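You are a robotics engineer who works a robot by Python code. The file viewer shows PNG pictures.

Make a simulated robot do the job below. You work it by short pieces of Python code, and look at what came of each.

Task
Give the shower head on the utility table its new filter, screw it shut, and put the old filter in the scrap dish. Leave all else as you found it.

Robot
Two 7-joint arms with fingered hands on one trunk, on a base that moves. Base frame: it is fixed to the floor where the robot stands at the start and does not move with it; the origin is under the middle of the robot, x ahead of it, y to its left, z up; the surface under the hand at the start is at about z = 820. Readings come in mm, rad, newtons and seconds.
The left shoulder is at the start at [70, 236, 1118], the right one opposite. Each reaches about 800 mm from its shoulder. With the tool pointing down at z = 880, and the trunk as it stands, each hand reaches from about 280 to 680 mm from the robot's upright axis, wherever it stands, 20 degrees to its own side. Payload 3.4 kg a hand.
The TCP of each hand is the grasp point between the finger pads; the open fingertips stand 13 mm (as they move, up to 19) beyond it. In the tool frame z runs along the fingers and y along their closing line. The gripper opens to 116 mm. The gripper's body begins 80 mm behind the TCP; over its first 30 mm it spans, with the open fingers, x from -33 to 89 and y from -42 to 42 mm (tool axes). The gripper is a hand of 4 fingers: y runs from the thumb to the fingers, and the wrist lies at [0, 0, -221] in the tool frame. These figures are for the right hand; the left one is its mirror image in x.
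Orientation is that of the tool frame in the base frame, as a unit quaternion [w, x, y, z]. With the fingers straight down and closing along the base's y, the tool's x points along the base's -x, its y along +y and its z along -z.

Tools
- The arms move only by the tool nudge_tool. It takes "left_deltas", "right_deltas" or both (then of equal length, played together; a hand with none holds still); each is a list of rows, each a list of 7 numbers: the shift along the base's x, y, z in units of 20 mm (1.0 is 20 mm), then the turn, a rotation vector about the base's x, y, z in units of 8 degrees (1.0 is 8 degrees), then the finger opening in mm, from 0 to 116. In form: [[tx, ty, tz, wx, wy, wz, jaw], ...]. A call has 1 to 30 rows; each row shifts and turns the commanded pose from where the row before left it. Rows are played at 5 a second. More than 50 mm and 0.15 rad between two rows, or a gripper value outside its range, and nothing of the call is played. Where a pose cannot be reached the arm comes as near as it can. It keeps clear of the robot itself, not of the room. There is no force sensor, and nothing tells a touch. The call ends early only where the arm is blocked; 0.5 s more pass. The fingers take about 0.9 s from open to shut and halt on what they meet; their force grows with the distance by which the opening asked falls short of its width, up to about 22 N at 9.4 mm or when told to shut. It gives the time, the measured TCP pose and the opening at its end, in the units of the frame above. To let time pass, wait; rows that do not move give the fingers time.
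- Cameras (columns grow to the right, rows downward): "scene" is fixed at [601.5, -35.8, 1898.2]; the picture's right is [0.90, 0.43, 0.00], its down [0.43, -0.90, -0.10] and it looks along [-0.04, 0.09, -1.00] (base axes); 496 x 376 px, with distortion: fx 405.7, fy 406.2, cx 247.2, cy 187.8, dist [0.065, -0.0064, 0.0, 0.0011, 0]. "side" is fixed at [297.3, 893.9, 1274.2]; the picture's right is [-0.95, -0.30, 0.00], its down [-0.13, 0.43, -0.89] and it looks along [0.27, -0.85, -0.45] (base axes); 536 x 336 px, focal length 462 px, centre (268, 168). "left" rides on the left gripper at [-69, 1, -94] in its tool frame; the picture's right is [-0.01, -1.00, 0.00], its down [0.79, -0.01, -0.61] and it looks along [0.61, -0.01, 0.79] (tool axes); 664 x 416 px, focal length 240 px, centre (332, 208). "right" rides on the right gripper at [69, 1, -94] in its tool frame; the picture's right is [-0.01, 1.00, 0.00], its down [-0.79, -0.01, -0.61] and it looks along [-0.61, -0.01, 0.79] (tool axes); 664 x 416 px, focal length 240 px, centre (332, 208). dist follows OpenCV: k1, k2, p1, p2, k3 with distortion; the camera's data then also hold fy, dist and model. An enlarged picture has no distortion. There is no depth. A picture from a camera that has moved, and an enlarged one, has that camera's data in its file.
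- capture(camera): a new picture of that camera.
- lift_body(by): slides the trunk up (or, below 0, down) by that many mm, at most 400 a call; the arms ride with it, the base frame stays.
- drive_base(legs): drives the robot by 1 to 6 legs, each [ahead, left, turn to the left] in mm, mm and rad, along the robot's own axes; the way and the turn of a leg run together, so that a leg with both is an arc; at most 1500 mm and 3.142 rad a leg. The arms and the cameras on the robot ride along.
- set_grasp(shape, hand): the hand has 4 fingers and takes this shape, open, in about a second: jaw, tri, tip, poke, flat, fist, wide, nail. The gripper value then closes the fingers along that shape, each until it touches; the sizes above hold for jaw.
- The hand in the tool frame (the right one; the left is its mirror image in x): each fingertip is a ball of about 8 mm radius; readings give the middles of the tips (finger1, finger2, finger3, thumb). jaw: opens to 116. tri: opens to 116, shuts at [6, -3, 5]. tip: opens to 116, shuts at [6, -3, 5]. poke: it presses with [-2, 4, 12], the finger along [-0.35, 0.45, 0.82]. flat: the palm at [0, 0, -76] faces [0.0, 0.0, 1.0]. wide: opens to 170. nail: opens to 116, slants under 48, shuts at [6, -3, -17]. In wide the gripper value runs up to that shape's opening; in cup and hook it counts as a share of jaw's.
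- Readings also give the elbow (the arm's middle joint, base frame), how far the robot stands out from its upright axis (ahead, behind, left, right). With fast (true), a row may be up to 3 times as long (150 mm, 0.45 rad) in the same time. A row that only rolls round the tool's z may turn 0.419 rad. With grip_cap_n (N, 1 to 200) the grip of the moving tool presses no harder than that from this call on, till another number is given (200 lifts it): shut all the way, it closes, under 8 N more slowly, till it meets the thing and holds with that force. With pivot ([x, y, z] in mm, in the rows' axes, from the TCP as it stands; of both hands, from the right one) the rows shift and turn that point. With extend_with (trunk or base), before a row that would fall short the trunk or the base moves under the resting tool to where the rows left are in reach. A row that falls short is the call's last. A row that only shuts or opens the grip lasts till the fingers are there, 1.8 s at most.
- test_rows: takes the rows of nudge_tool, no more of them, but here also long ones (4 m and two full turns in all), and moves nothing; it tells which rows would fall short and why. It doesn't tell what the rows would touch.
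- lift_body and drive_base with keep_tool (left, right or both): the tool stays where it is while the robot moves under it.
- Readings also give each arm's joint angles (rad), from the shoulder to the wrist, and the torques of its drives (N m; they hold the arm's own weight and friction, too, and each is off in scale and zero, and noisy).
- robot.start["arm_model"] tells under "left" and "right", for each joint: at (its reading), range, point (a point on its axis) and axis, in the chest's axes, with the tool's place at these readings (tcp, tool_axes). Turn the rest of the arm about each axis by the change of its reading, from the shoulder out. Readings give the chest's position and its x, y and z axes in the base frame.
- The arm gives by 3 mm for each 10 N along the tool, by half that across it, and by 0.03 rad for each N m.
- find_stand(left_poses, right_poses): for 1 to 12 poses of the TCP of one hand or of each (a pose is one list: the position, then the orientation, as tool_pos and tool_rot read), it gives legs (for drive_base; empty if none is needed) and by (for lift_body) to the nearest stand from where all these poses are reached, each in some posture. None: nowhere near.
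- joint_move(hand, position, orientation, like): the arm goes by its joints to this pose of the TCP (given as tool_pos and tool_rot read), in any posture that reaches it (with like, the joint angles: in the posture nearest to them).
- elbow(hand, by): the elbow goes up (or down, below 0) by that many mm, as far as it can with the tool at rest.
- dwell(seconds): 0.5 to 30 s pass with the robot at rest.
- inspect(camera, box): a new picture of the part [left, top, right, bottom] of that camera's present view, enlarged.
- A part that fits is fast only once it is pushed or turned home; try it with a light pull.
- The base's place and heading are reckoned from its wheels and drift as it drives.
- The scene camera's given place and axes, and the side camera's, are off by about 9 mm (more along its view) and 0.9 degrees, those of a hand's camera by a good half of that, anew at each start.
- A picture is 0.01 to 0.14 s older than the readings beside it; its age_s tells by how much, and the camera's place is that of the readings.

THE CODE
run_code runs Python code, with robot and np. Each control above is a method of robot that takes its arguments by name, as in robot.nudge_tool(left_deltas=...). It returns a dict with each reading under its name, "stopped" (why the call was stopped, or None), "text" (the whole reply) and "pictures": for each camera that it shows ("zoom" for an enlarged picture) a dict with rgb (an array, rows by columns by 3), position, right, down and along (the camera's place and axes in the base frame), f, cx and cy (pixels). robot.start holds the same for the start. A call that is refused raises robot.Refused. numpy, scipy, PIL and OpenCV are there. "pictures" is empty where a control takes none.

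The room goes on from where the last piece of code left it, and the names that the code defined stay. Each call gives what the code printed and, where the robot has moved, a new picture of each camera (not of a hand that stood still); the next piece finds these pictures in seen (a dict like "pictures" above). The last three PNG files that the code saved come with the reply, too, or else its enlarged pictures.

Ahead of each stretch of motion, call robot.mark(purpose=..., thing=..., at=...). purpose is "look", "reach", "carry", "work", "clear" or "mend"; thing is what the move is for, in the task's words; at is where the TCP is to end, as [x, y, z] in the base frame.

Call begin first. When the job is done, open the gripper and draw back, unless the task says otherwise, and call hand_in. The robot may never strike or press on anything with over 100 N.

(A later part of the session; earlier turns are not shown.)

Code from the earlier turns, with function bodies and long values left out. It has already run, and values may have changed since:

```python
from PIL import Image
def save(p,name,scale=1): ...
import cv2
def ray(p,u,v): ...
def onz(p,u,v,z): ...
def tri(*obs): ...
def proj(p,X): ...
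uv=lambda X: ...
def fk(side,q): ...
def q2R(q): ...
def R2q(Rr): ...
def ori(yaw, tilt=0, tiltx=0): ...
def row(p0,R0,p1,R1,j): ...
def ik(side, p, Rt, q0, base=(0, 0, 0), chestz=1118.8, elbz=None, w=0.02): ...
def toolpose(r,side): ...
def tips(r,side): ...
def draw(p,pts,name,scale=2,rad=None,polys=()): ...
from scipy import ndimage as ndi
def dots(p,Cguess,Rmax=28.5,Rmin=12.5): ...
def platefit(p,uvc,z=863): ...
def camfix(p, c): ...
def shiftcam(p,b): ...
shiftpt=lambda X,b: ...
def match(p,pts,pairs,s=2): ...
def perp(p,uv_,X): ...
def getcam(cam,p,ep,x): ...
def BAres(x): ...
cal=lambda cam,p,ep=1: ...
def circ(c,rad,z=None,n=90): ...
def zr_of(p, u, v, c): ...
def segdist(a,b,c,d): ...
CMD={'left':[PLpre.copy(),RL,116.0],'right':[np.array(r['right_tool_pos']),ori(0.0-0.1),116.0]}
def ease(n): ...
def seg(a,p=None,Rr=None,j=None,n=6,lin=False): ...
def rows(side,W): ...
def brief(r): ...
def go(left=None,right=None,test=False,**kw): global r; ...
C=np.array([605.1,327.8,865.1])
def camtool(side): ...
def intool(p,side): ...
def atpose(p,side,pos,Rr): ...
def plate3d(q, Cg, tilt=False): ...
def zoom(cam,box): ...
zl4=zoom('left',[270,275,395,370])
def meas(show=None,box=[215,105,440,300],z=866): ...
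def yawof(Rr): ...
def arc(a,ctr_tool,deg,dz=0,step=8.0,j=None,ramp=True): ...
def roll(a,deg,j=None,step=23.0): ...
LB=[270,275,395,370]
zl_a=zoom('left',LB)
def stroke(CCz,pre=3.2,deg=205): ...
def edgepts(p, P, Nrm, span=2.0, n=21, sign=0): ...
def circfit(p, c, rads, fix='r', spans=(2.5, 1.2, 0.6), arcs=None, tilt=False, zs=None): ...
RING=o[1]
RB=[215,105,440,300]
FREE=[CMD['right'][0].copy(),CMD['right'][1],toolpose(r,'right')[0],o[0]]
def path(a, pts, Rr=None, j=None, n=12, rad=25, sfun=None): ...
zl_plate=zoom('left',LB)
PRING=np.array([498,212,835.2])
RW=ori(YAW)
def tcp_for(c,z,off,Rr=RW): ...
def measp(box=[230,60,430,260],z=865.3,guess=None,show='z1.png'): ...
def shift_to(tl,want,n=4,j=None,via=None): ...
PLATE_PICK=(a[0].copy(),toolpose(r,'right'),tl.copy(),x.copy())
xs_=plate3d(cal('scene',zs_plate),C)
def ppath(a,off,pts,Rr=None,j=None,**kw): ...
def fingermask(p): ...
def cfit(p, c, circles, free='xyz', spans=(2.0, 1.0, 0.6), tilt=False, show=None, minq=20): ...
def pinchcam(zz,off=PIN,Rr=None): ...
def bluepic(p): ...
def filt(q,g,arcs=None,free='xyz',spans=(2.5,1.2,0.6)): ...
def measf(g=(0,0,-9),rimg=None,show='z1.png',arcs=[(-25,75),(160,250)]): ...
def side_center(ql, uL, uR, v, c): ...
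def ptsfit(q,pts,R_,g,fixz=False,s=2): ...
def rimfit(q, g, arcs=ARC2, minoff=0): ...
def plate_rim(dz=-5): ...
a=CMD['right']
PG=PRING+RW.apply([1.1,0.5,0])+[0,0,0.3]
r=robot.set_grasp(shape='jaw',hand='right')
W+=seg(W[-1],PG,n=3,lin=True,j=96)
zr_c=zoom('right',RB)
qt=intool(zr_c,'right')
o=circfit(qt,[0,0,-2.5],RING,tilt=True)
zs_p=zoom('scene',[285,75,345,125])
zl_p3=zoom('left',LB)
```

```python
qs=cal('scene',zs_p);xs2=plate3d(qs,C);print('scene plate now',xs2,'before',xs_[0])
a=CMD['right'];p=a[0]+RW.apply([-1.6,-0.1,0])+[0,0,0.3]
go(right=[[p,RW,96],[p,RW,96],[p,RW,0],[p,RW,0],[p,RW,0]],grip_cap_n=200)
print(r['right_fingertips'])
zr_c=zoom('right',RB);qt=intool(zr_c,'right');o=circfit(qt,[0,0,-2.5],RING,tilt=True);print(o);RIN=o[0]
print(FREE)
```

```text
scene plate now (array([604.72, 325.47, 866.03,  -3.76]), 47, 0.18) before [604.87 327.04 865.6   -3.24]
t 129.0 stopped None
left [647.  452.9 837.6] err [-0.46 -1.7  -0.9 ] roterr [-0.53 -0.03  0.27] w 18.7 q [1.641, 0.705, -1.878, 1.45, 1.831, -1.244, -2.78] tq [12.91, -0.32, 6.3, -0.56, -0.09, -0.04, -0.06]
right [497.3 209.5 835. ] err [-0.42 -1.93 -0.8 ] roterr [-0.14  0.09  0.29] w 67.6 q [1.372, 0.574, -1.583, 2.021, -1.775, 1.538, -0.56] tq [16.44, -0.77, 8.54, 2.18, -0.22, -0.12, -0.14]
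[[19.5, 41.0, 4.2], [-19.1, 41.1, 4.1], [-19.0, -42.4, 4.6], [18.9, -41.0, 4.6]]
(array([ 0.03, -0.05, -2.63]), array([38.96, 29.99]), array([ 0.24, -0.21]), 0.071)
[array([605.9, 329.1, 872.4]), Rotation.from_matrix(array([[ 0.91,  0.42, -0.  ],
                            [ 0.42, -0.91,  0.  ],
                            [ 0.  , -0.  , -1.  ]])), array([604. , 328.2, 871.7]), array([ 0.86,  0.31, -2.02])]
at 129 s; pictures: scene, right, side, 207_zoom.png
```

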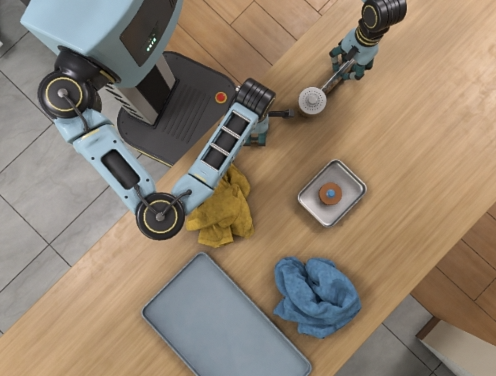

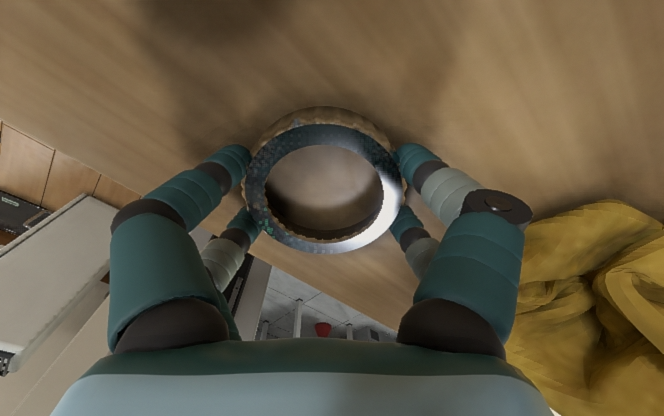

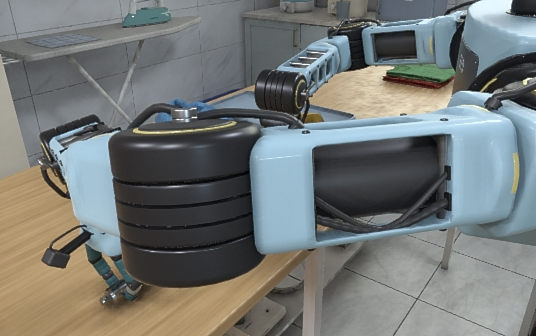

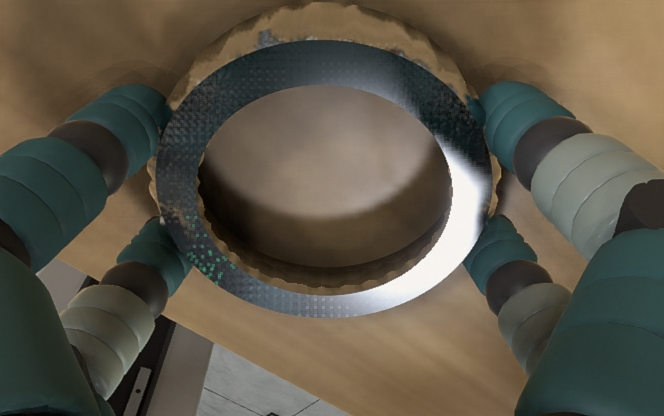

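```python
a=CMD['right'];p0=a[0]
TG=np.array([605.6,328.8,885.5])
robot.mark(purpose='carry',thing='shower head face ring',at=[605.6,328.8,870])
W=path(a,[[p0[0]+3,p0[1]+3,905],[TG[0],TG[1],912],TG+[0,0,6]],n=12,rad=24)
W+=seg(W[-1],TG,n=2,lin=True)
print([np.round(w[0]) for w in W])
go(right=W)
def ring_plate(dz,show='z1.png'):
    zz=zoom('right',RB);q=pinchcam(zz,np.zeros(3));Rr=CMD['right'][1]
    o=circfit(q,Rr.apply(RIN),RING,tilt=True);print('ring rel tcp',o[0],o[2:],end=' ')
    try:
        xp,n,e=plate3d(q,np.array([0,0,dz]),False);print('plate',xp,n,e,'-> body axis - ring',xp[:2]+[-0.2,0.7]-o[0][:2],'ring top over plate',round(o[0][2]-xp[2],2))
        if show: draw(q,[],show,1.5,polys=[circ(o[0],RING[1]),circ(xp[:3],24.36),circ(xp[:3],11)])
    except Exception as e: print(e);save(zz,show,1.5)
    return o[0],xp
ring_plate(-20.5)
save(zoom('left',[260,275,405,400]),'z2.png',2)
```

```text
[array([498., 212., 843.]), array([499., 212., 857.]), array([499., 213., 876.]), array([504., 218., 898.]), array([519., 235., 906.]), array([537., 254., 907.]), array([555., 274., 909.]), array([572., 293., 910.]), array([588., 309., 911.]), array([600., 323., 909.]), array([606., 329., 899.]), array([606., 329., 892.]), array([606., 329., 888.]), array([606., 329., 886.])]
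t 132.2 stopped None
left [647.1 453.4 837.5] err [-0.36 -1.2  -1.  ] roterr [-0.53 -0.03  0.27] w 18.7 q [1.642, 0.705, -1.878, 1.452, 1.831, -1.244, -2.779] tq [13.06, -0.06, 6.11, -0.58, -0.19, -0.08, -0.03]
right [604.4 329.3 885.2] err [-1.2  0.5 -0.3] roterr [-0.14  0.09  0.29] w 65.3 q [1.491, 0.037, -1.511, 1.243, -1.667, 1.6, -0.812] tq [19.77, -0.9, 8.22, 1.84, -0.2, -0.17, -0.12]
ring rel tcp [0.1  0.19 2.84] (array([0.28, 0.47]), 0.064) too many indices for array: array is 1-dimensional, but 2 were indexed
Traceback (most recent call last):
  File "code66", line 16, in <module>
    ring_plate(-20.5)
    ~~~~~~~~~~^^^^^^^
  File "code66", line 15, in ring_plate
    return o[0],xp
                ^^
UnboundLocalError: cannot access local variable 'xp' where it is not associated with a value
at 132 s; pictures: scene, right, side, z1.png
```

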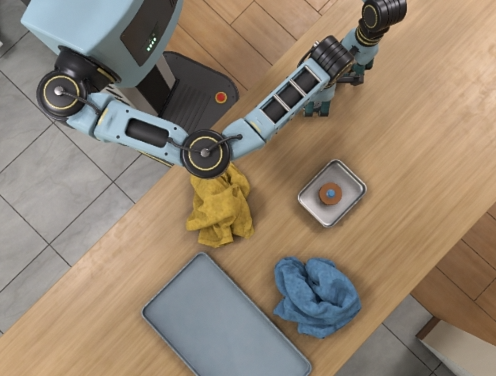

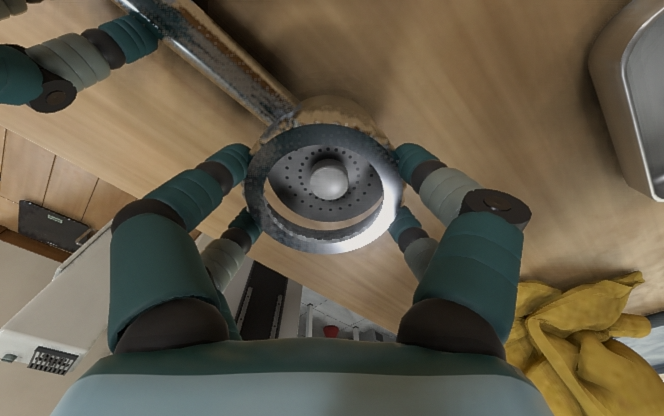

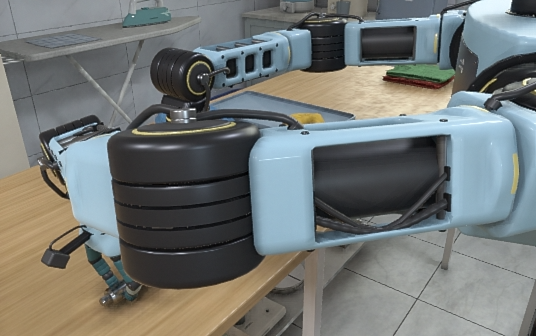

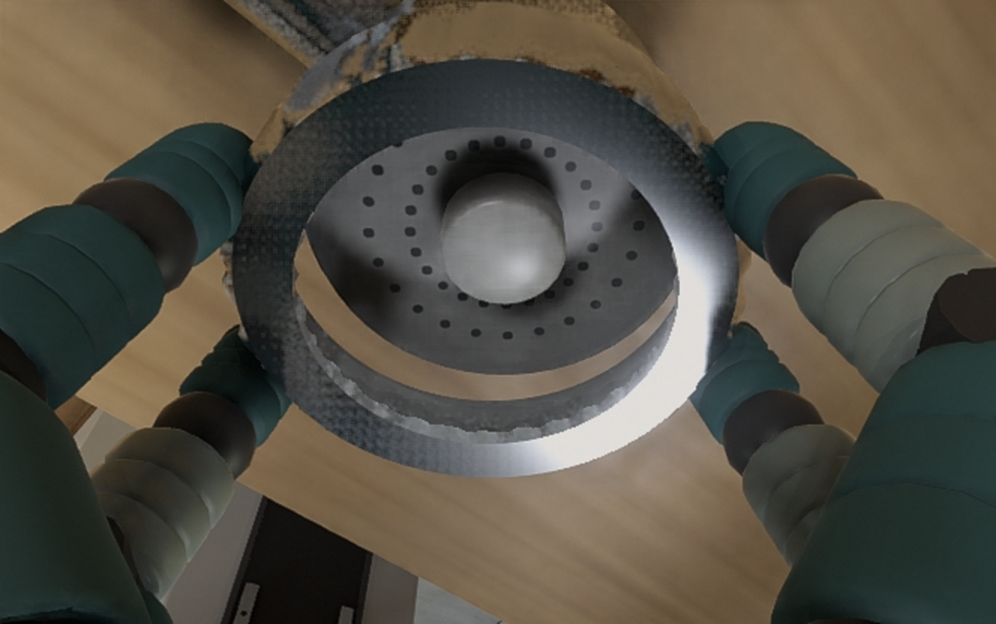

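```python
def dots(p,Cguess,Rmax=28.5,Rmin=12.5):
    g=np.log(cv2.GaussianBlur(p['rgb'].astype(float).mean(2),(0,0),0.8)+5)
    sc_=np.linalg.norm(np.diff(proj(p,[Cguess,Cguess+10*np.array(p['right'])]),axis=0))/10
    k=int(max(5,sc_*3.5))|1
    bh=cv2.morphologyEx(g,cv2.MORPH_BLACKHAT,cv2.getStructuringElement(cv2.MORPH_ELLIPSE,(k,k)))
    lab,n=ndi.label(bh>0.22);out=[]
    for i in range(1,n+1):
        m=lab==i;a=m.sum()
        if a<0.6*sc_**2 or a>6*sc_**2: continue
        ys,xs_=np.nonzero(m)
        if max(np.ptp(ys),np.ptp(xs_))>3.2*sc_: continue
        w=bh[m];u=(xs_*w).sum()/w.sum()+.5;v=(ys*w).sum()/w.sum()+.5
        X=onz(p,u,v,Cguess[2]);rr=np.linalg.norm(X[:2]-Cguess[:2])
        if Rmin<rr<Rmax: out.append((u,v))
    return np.array(out)
def ring_plate(dz,show='z1.png',g=(0,0)):
    zz=zoom('right',RB);q=pinchcam(zz,np.zeros(3));Rr=CMD['right'][1];xp=None
    o=circfit(q,Rr.apply(RIN),RING,tilt=True);print('ring rel tcp',o[0],o[2:],end=' ')
    try:
        xp,n,e=plate3d(q,np.array([g[0],g[1],dz]),False);print('plate',xp,n,e,'-> body axis - ring',xp[:2]+[-0.2,0.7]-o[0][:2],'ring top over plate',round(o[0][2]-xp[2],2))
        if show: draw(q,[],show,1.5,polys=[circ(o[0],RING[1]),circ(xp[:3],24.36),circ(xp[:3],35.2)])
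    except Exception as e: print(e);save(zz,show or 'z1.png',1.5)
    return o[0],xp
ring_plate(-20.3,g=(0.5,-2))
save(zoom('left',[260,275,405,400]),'z2.png',2)
```

```text
ring rel tcp [0.1  0.19 2.83] (array([0.3 , 0.49]), 0.058) plate [  1.88  -1.61 -20.48  -3.75] 35 0.34 -> body axis - ring [ 1.58 -1.1 ] ring top over plate 23.31
at 132 s; pictures: z1.png, z2.png
```

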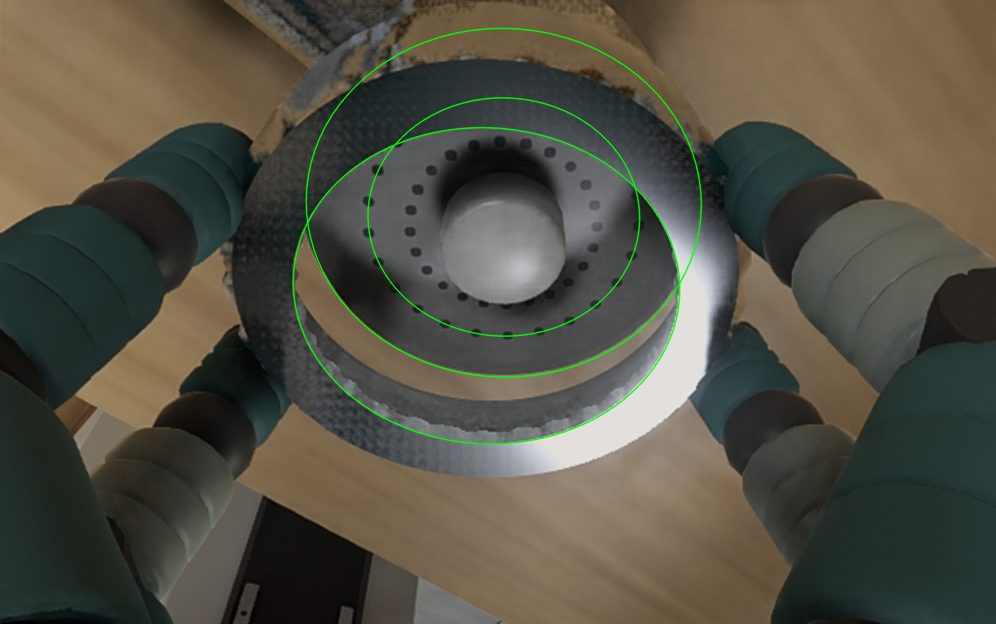

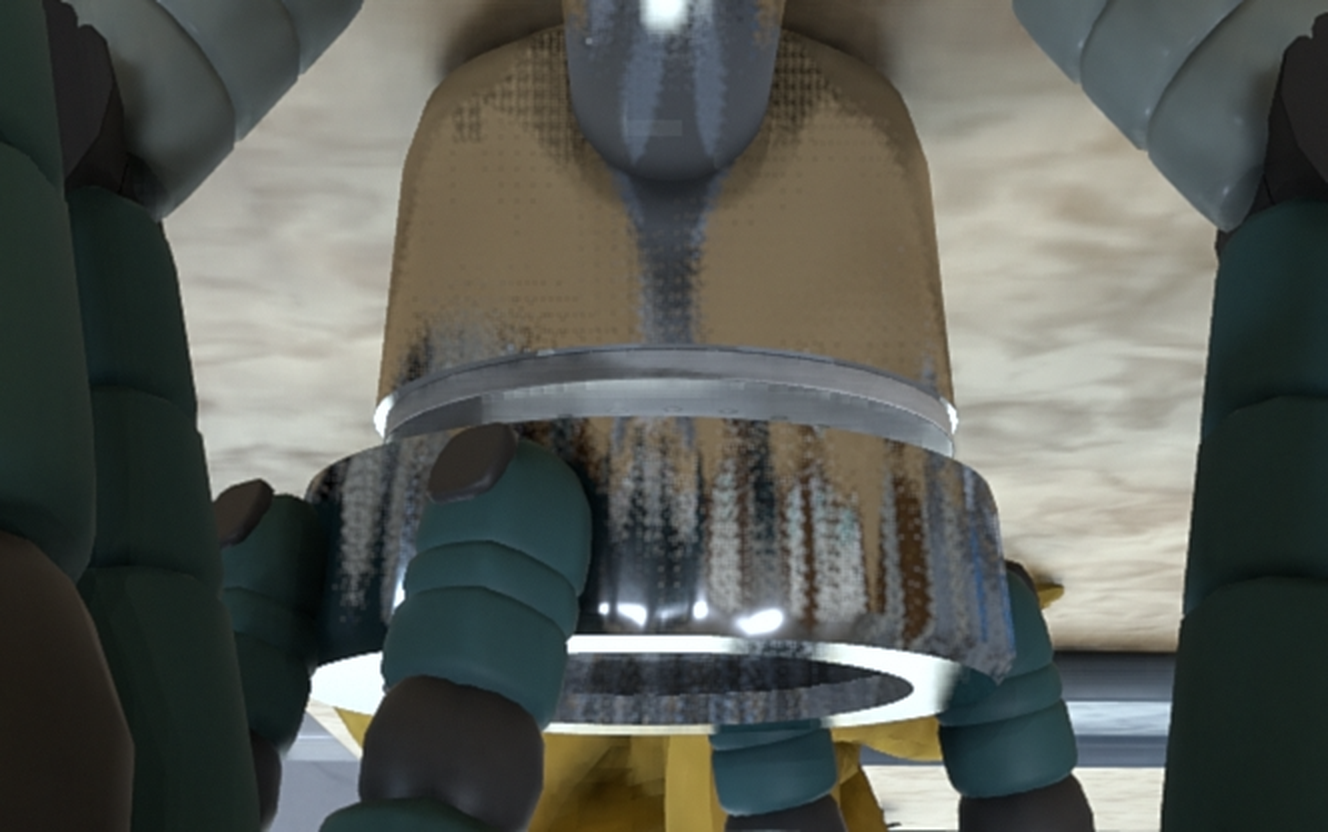

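```python
a=CMD['right']
go(right=seg(a,a[0]+[1.5,-0.9,-3.3],n=2,lin=True))
ring_plate(-17.2,g=(0.3,-0.6))
save(zoom('left',[260,275,405,400]),'z2.png',2)
```

```text
t 133.2 stopped None
left [647.1 453.4 837.5] err [-0.36 -1.2  -1.  ] roterr [-0.53 -0.03  0.27] w 18.7 q [1.642, 0.705, -1.878, 1.452, 1.831, -1.244, -2.779] tq [13.08, -0.18, 6.07, -0.66, -0.14, -0.07, -0.03]
right [606.6 327.6 882.5] err [-0.5 -0.3  0.3] roterr [-0.14  0.09  0.29] w 64.6 q [1.485, 0.037, -1.515, 1.229, -1.67, 1.593, -0.824] tq [20.59, -0.54, 8.45, 1.5, -0.2, -0.14, -0.07]
ring rel tcp [0.1  0.27 2.91] (array([0.22, 0.36]), 0.07) plate [ -1.01  -0.41 -16.98  -3.78] 34 0.29 -> body axis - ring [-1.31  0.02] ring top over plate 19.88
at 133 s; pictures: scene, right, side, z1.png, z2.png
```

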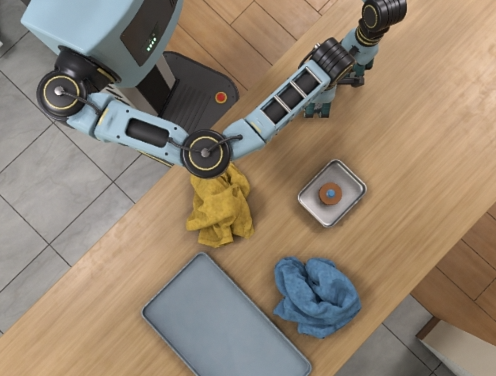

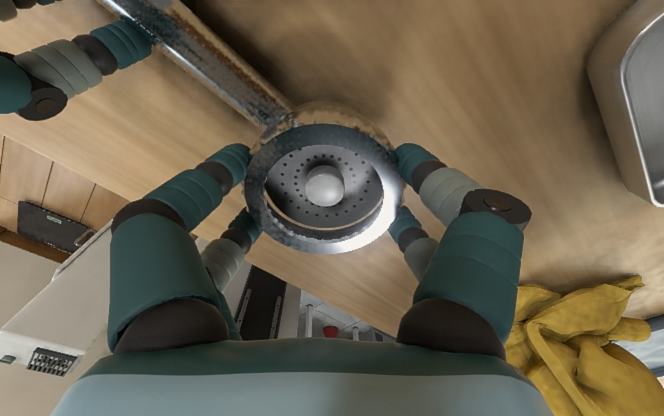

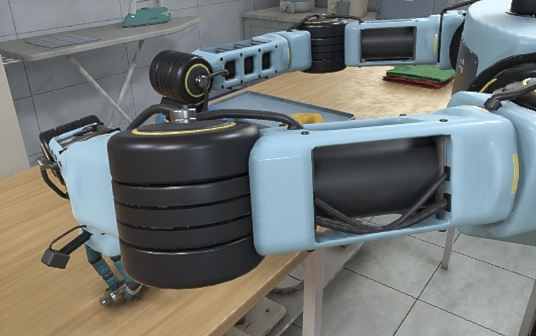

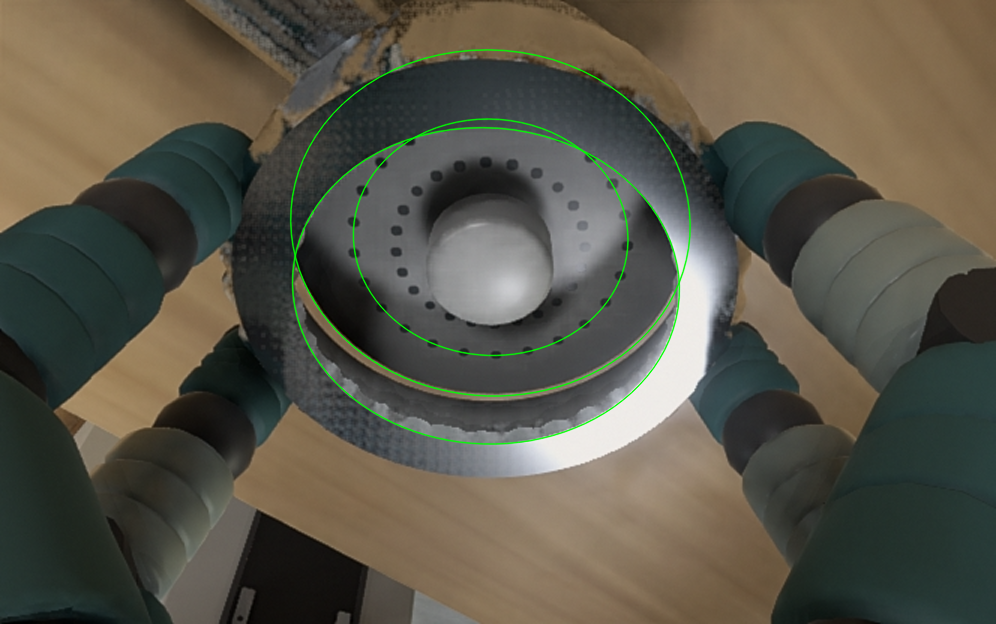

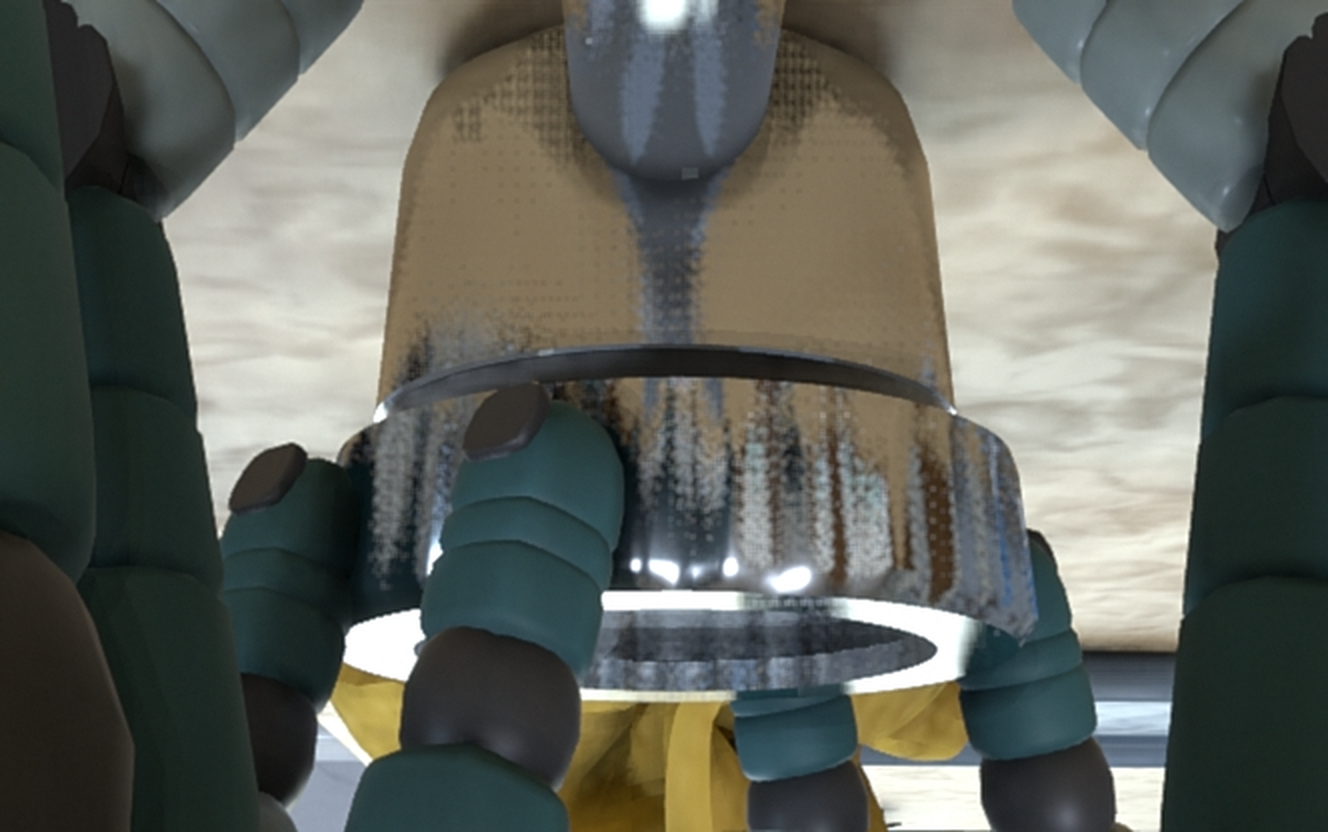

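```python
a=CMD['right']
W=seg(a,a[0]+[-0.45,0.05,-1.0],n=1,lin=True);W+=seg(W[-1],a[0]+[-0.45,0.05,-3.2],n=2,lin=True)
go(right=W)
ring_plate(-13.9,g=(0.3,-0.6))
save(zoom('left',[260,275,405,400]),'z2.png',2)
```

```text
t 134.5 stopped None
left [647.1 453.4 837.5] err [-0.36 -1.2  -1.  ] roterr [-0.53 -0.03  0.27] w 18.7 q [1.642, 0.705, -1.878, 1.452, 1.831, -1.244, -2.779] tq [13.09, -0.22, 6.18, -0.61, -0.12, -0.06, -0.04]
right [606.3 327.6 878.8] err [-0.35 -0.35 -0.2 ] roterr [-0.14  0.09  0.29] w 64.6 q [1.48, 0.033, -1.52, 1.223, -1.674, 1.587, -0.826] tq [19.64, -0.33, 8.41, 2.25, -0.26, -0.17, -0.09]
ring rel tcp [0.07 0.27 2.84] (array([0.18, 0.43]), 0.071) plate [ -0.94  -0.45 -13.14  -3.96] 38 0.41 -> body axis - ring [-1.2  -0.02] ring top over plate 15.97
at 134 s; pictures: scene, right, side, z1.png, z2.png
```

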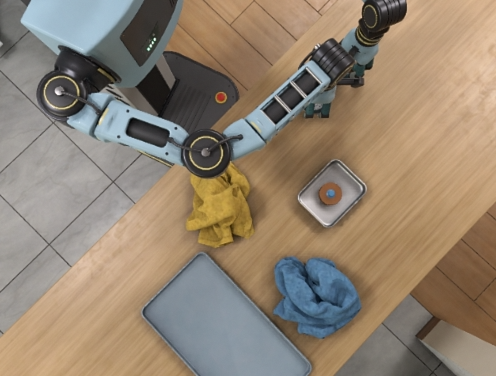

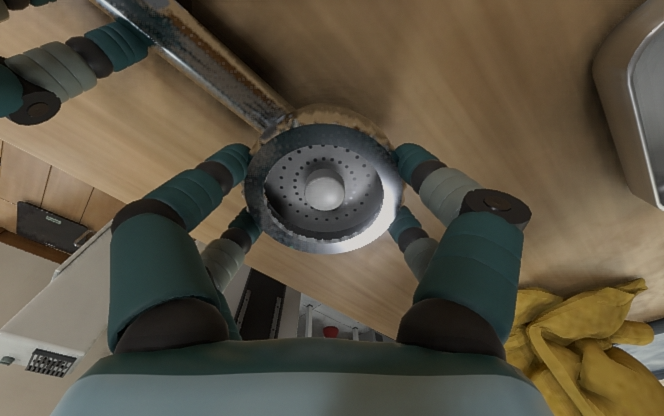

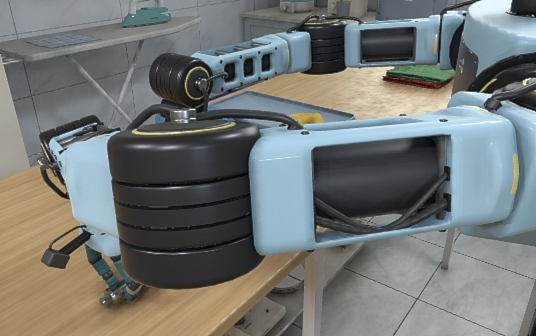

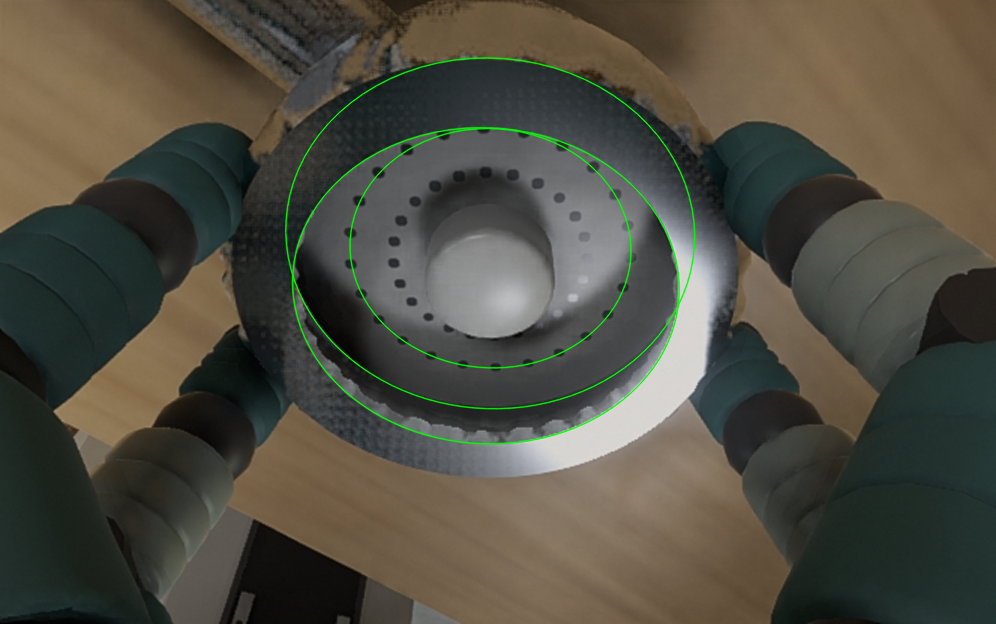

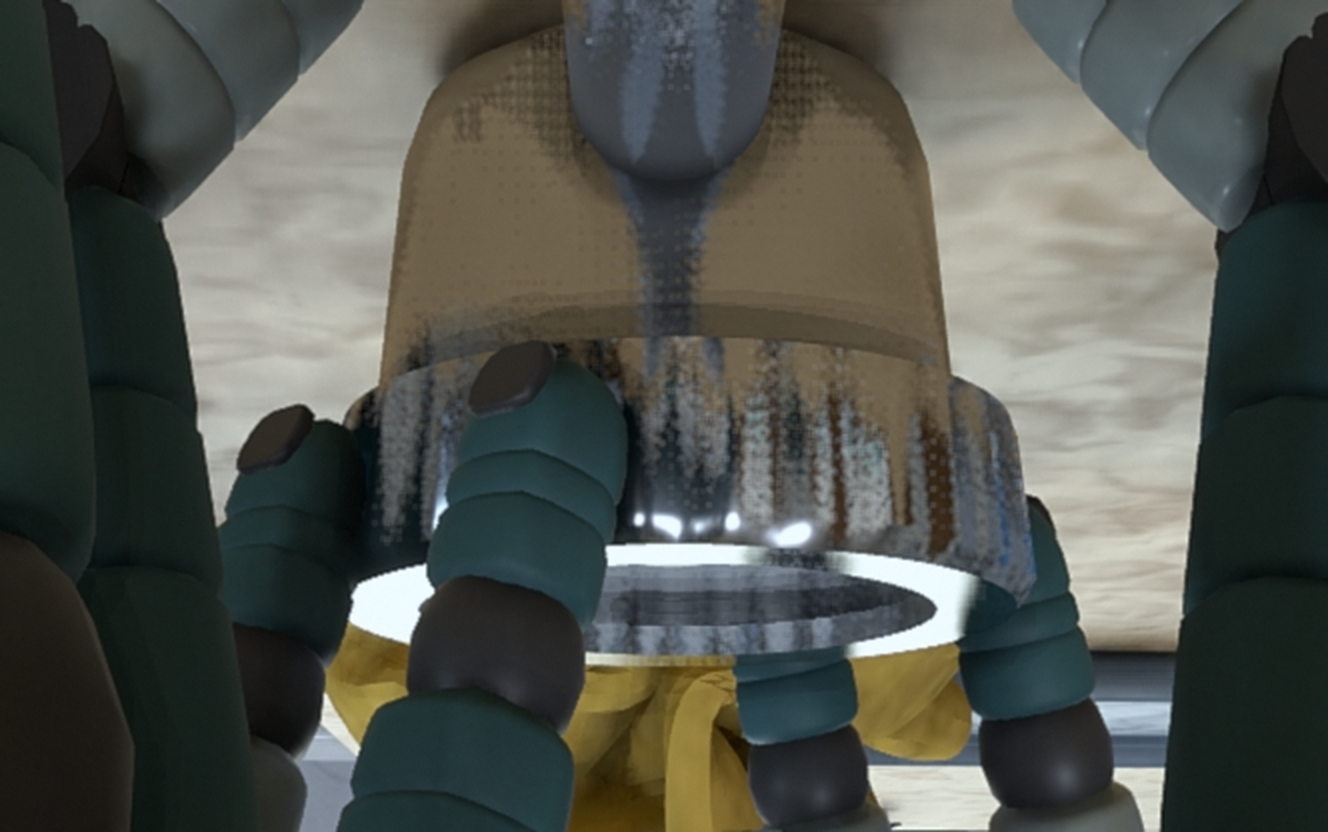

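```python
a=CMD['right']
W=seg(a,a[0]+[-0.9,0.15,-0.4],n=1,lin=True)*2;W+=seg(W[-1],a[0]+[-0.9,0.15,-3.4],n=2,lin=True)
go(right=W)
ring_plate(-9.9,g=(0.3,-0.6))
save(zoom('left',[260,275,405,400]),'z2.png',2)
```

```text
t 135.9 stopped None
left [647.1 453.4 837.5] err [-0.36 -1.2  -1.  ] roterr [-0.53 -0.03  0.27] w 18.7 q [1.642, 0.705, -1.878, 1.452, 1.831, -1.244, -2.779] tq [13.07, -0.21, 6.13, -0.62, -0.15, -0.09, -0.03]
right [605.8 329.8 875.8] err [0.05 1.7  0.2 ] roterr [-0.14  0.09  0.29] w 64.6 q [1.475, 0.033, -1.524, 1.227, -1.677, 1.581, -0.822] tq [20.79, -1.13, 8.56, 1.98, -0.18, -0.07, -0.11]
ring rel tcp [0.1  0.27 2.87] (array([0.24, 0.4 ]), 0.07) plate [ 0.24 -1.   -9.53 -3.93] 37 0.27 -> body axis - ring [-0.05 -0.57] ring top over plate 12.4
at 136 s; pictures: scene, right, side, z1.png, z2.png
```

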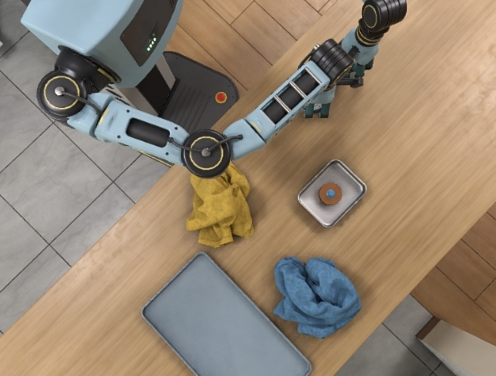

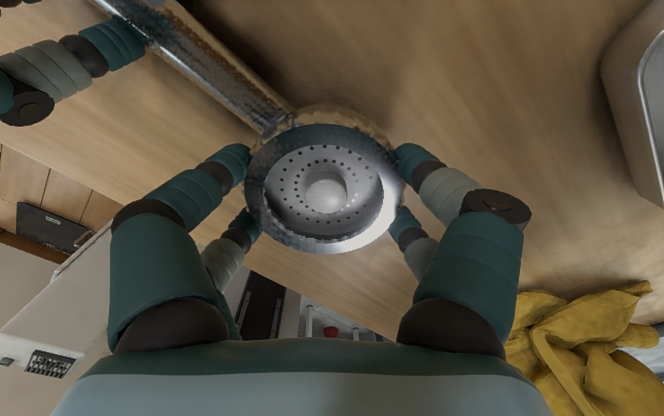

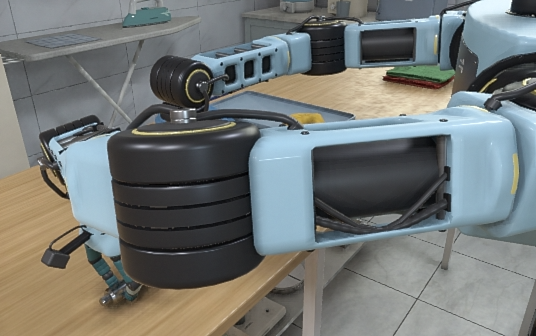

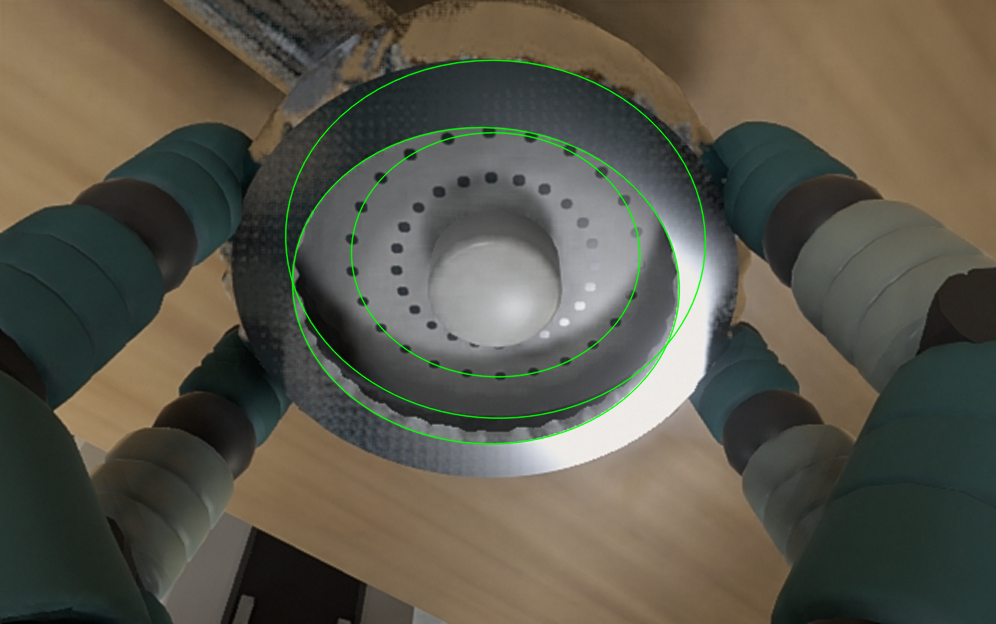

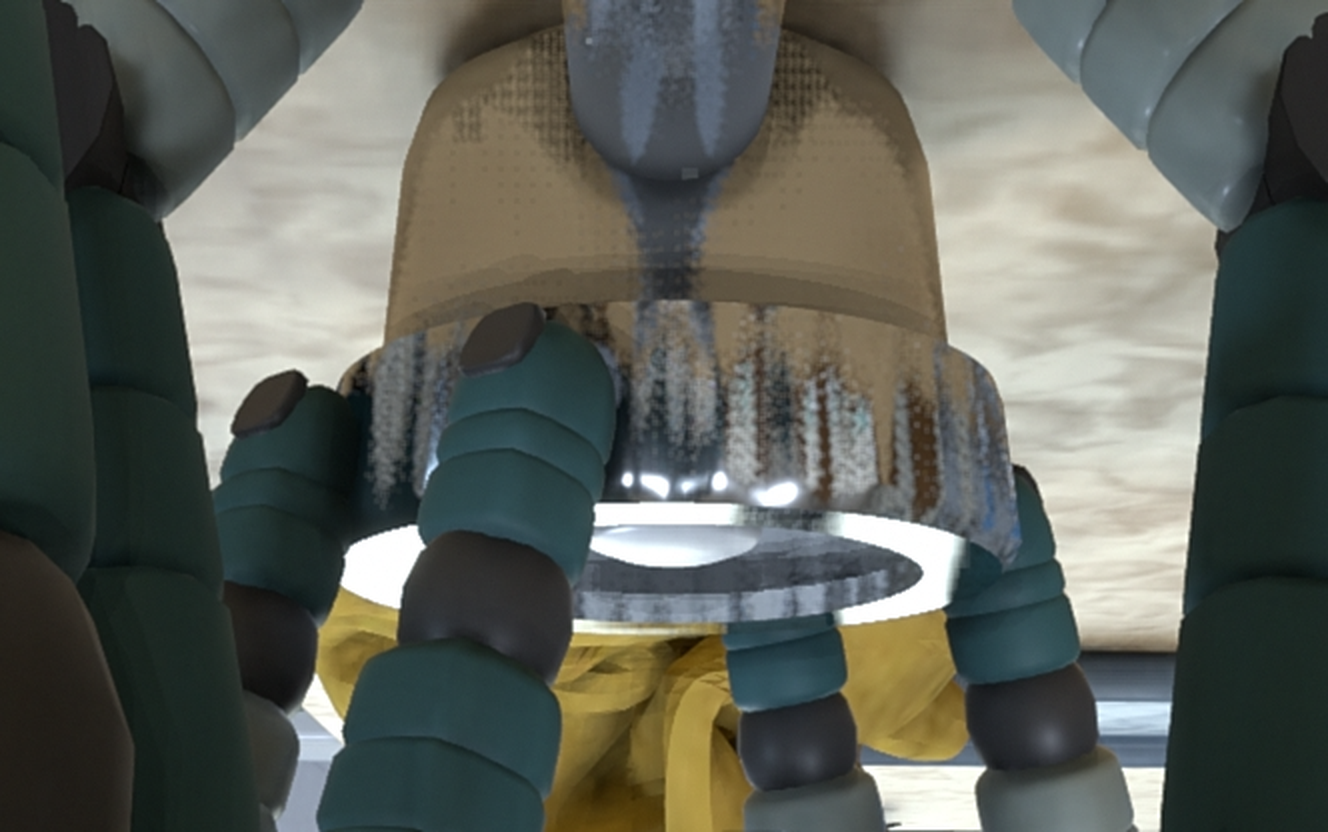

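```python
robot.mark(purpose='work',thing='shower head face ring (screw shut)',at=[605.6,328.3,867])
a=CMD['right']
go(right=seg(a,a[0]+[0,-0.1,-6.6],n=3,lin=True))
rg0=ring_plate(-4.6,g=(0.3,-0.6),show=None)
zA=zoom('left',LB)
a=CMD['right']
W=[[a[0]+[0,0,-0.3],ori(201),0],[a[0]+[0,0,-0.7],ori(193),0]]
W+=roll(W[-1],-193,step=14)
if rg0[1] is not None and rg0[0][2]-rg0[1][2]<9:
    go(right=W)
    rg1=ring_plate(-3.2,g=(0.3,-0.6))
    zB=zoom('left',LB)
    Image.fromarray(np.vstack([zl4['rgb'][60:],zA['rgb'][60:],zB['rgb'][60:]])).save('z2.png')
else: save(zA,'z2.png',1.5)
```

```text
t 137.2 stopped None
left [647.  453.5 837.5] err [-0.46 -1.1  -1.  ] roterr [-0.52 -0.04  0.2 ] w 18.7 q [1.642, 0.705, -1.878, 1.452, 1.831, -1.244, -2.78] tq [13.19, -0.18, 6.36, -0.57, -0.12, 0.06, 0.02]
right [606.1 328.  870.3] err [0.35 0.   1.3 ] roterr [-0.   -0.    0.18] w 64.6 q [1.466, 0.037, -1.531, 1.232, -1.684, 1.571, -0.819] tq [20.51, -0.78, 8.93, 2.46, 0.01, -0.1, -0.18]
ring rel tcp [0.11 0.25 2.88] (array([0.31, 0.3 ]), 0.057) plate [ 0.82 -0.32 -3.56 -4.06] 32 0.23 -> body axis - ring [0.51 0.13] ring top over plate 6.44
t 141.2 stopped None
left [647.3 453.3 837.4] err [-0.16 -1.3  -1.1 ] roterr [-0.53 -0.03  0.27] w 18.8 q [1.644, 0.707, -1.878, 1.454, 1.831, -1.246, -2.777] tq [13.1, 0.04, 6.18, -0.26, -0.02, -0.17, -0.1]
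right [605.1 327.4 868.3] err [-0.65 -0.6   0.  ] roterr [0.   0.   0.23] w 64.5 q [1.37, 0.031, -1.403, 1.241, -1.817, 1.653, 2.745] tq [20.61, -0.91, 8.36, 2.84, -0.2, 0.01, -0.12]
ring rel tcp [-0.3  -0.09  3.14] (array([-0.16, -0.23]), 0.053) plate [ 0.2  -0.76 -2.39 -4.09] 45 0.29 -> body axis - ring [0.3  0.03] ring top over plate 5.53
at 141 s; pictures: scene, right, side, z1.png, z2.png
```

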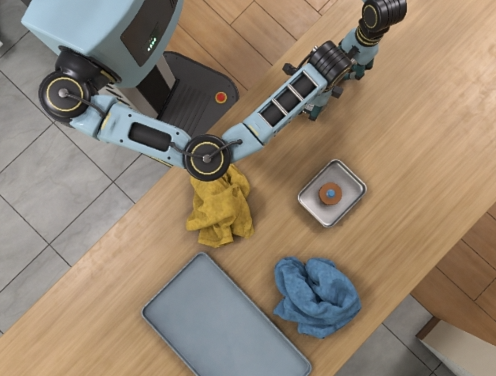

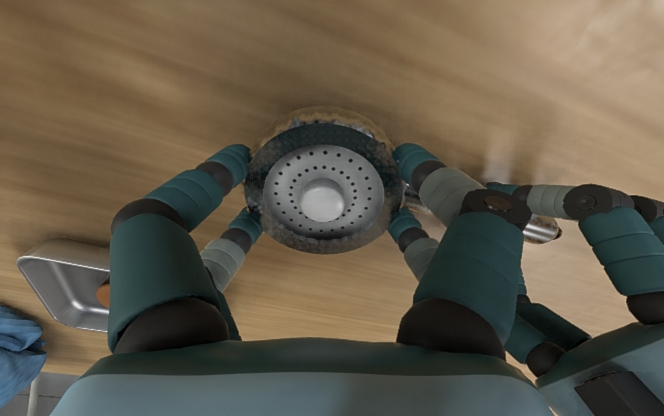

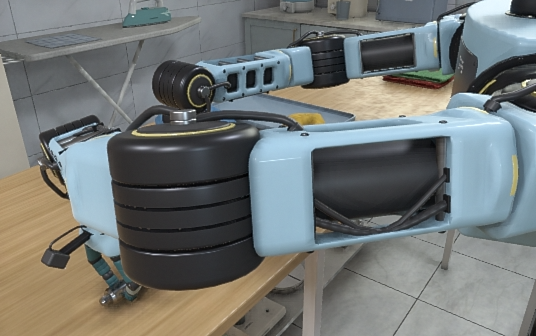

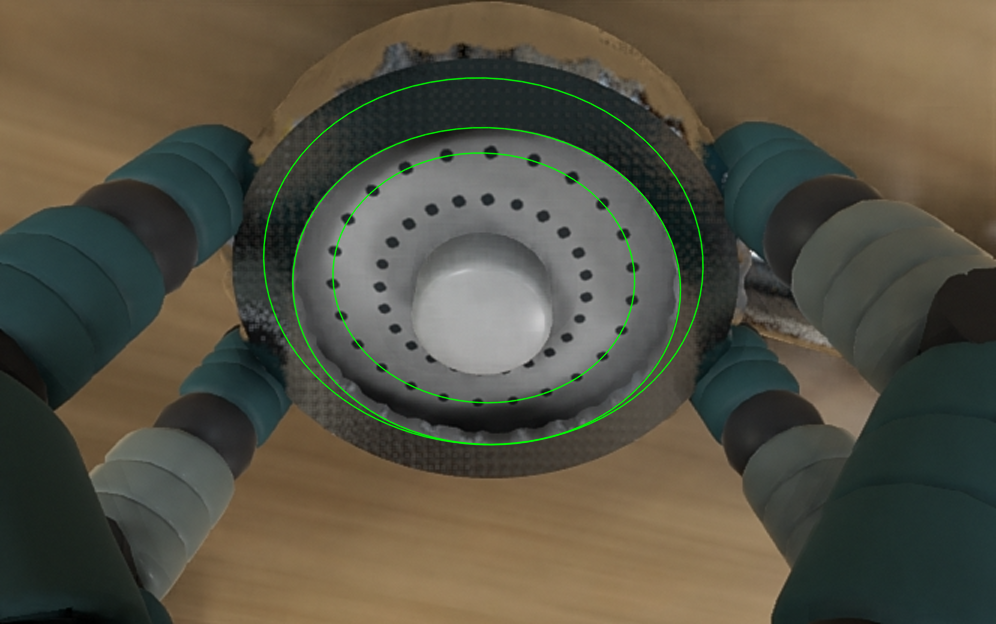

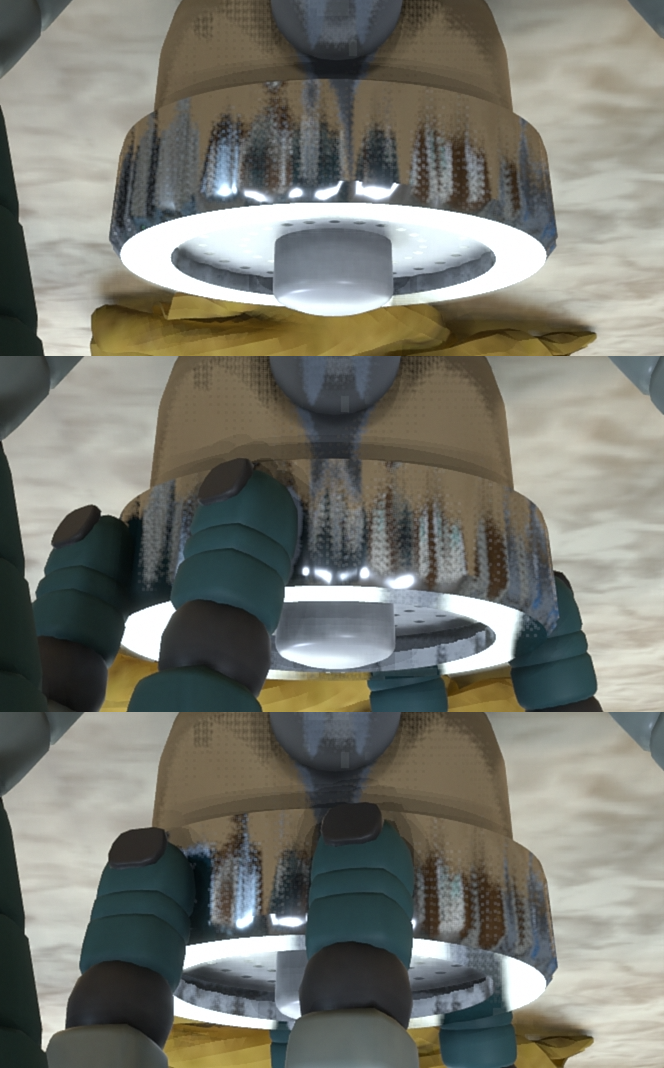

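```python
def ringedge(z):
    # row of the ring's lower edge in the left camera's zoom, right of the fingers
    g=cv2.GaussianBlur(z['rgb'].astype(np.float32),(0,0),1.0)
    b=(g.min(2)>225);col=b[:,440:462];rows_=[np.argmax(col[200:,i])+200 for i in range(col.shape[1]) if col[200:,i].any()]
    return np.round(np.mean(rows_),1) if rows_ else None
print('top-face edge rows: shut',ringedge(zl4),'205',ringedge(zl_a),'before',ringedge(zA),'now',ringedge(zB))
def screw(deg=205,pre=1.2,dz=-0.4,step=14):
    a=CMD['right'];c=a[0]+[0,0,dz]
    W=[[a[0],a[1],94]]
    W+=roll(W[-1],205-yawof(a[1])%360 if yawof(a[1])>=-0.01 else 205-yawof(a[1]))
    W[-1][0]=c
    W[-1]=[c,W[-1][1],94]
    return W,c
a=CMD['right'];print(yawof(a[1]))
W=[[a[0],a[1],94]];W+=roll(W[-1],200);c=a[0]+[0,0,-0.3];W+=[[c,ori(205),94]]
go(right=W)
rg=ring_plate(-2,g=(0.3,-0.6),show=None);zA=zoom('left',LB);print('edge',ringedge(zA))
W=[[c,ori(205),0],[c+[0,0,-0.7],ori(201),0],[c+[0,0,-1.5],ori(193),0]];W+=roll(W[-1],-193,step=14)
go(right=W)
rg1=ring_plate(-0.8,g=(0.3,-0.6));zB2=zoom('left',LB);print('edge',ringedge(zB2))
Image.fromarray(np.vstack([zl4['rgb'][60:],zB['rgb'][60:],zB2['rgb'][60:]])).save('z2.png')
```

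```text
top-face edge rows: shut 272.6 205 280.5 before 304.6 now 292.8
-0.0
t 145.2 stopped None
left [647.2 453.4 837.5] err [-0.26 -1.2  -1.  ] roterr [-0.52 -0.03  0.36] w 18.8 q [1.644, 0.707, -1.878, 1.454, 1.833, -1.246, -2.777] tq [13.03, -0.19, 6.18, -0.28, -0.1, -0.11, -0.09]
right [605.5 327.9 867.9] err [-0.25 -0.1  -0.1 ] roterr [-0.39  0.15  0.07] w 95.4 q [1.478, 0.031, -1.548, 1.225, -1.667, 1.562, -0.82] tq [21.09, -1.18, 8.62, 1.45, -0.17, -0.07, -0.18]
ring rel tcp [ 0.52 -0.16  3.47] (array([0.53, 0.02]), 0.061) plate [ 1.13 -0.73 -2.01 -3.86] 32 0.3 -> body axis - ring [0.41 0.13] ring top over plate 5.47
edge None
t 150.4 stopped None
left [646.7 453.9 836.8] err [-0.76 -0.7  -1.7 ] roterr [-0.53 -0.04  0.11] w 18.8 q [1.639, 0.705, -1.88, 1.45, 1.829, -1.241, -2.78] tq [13.03, -1.36, 6.68, -0.09, 0.32, 0.04, -0.04]
right [604.5 326.3 866.5] err [-1.25 -1.7   0.  ] roterr [ 0.34 -0.11  0.11] w 64.5 q [1.363, 0.04, -1.41, 1.25, -1.819, 1.637, 2.749] tq [21.09, -2.54, 8.67, 2.35, -0.14, -0.23, -0.03]
ring rel tcp [-0.43  0.75  3.97] (array([-0.44,  0.01]), 0.061) plate [ 0.12  0.07 -0.55 -4.18] 44 0.29 -> body axis - ring [0.36 0.02] ring top over plate 4.52
edge 287.0
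at 150 s; pictures: scene, side, z1.png, z2.png
```

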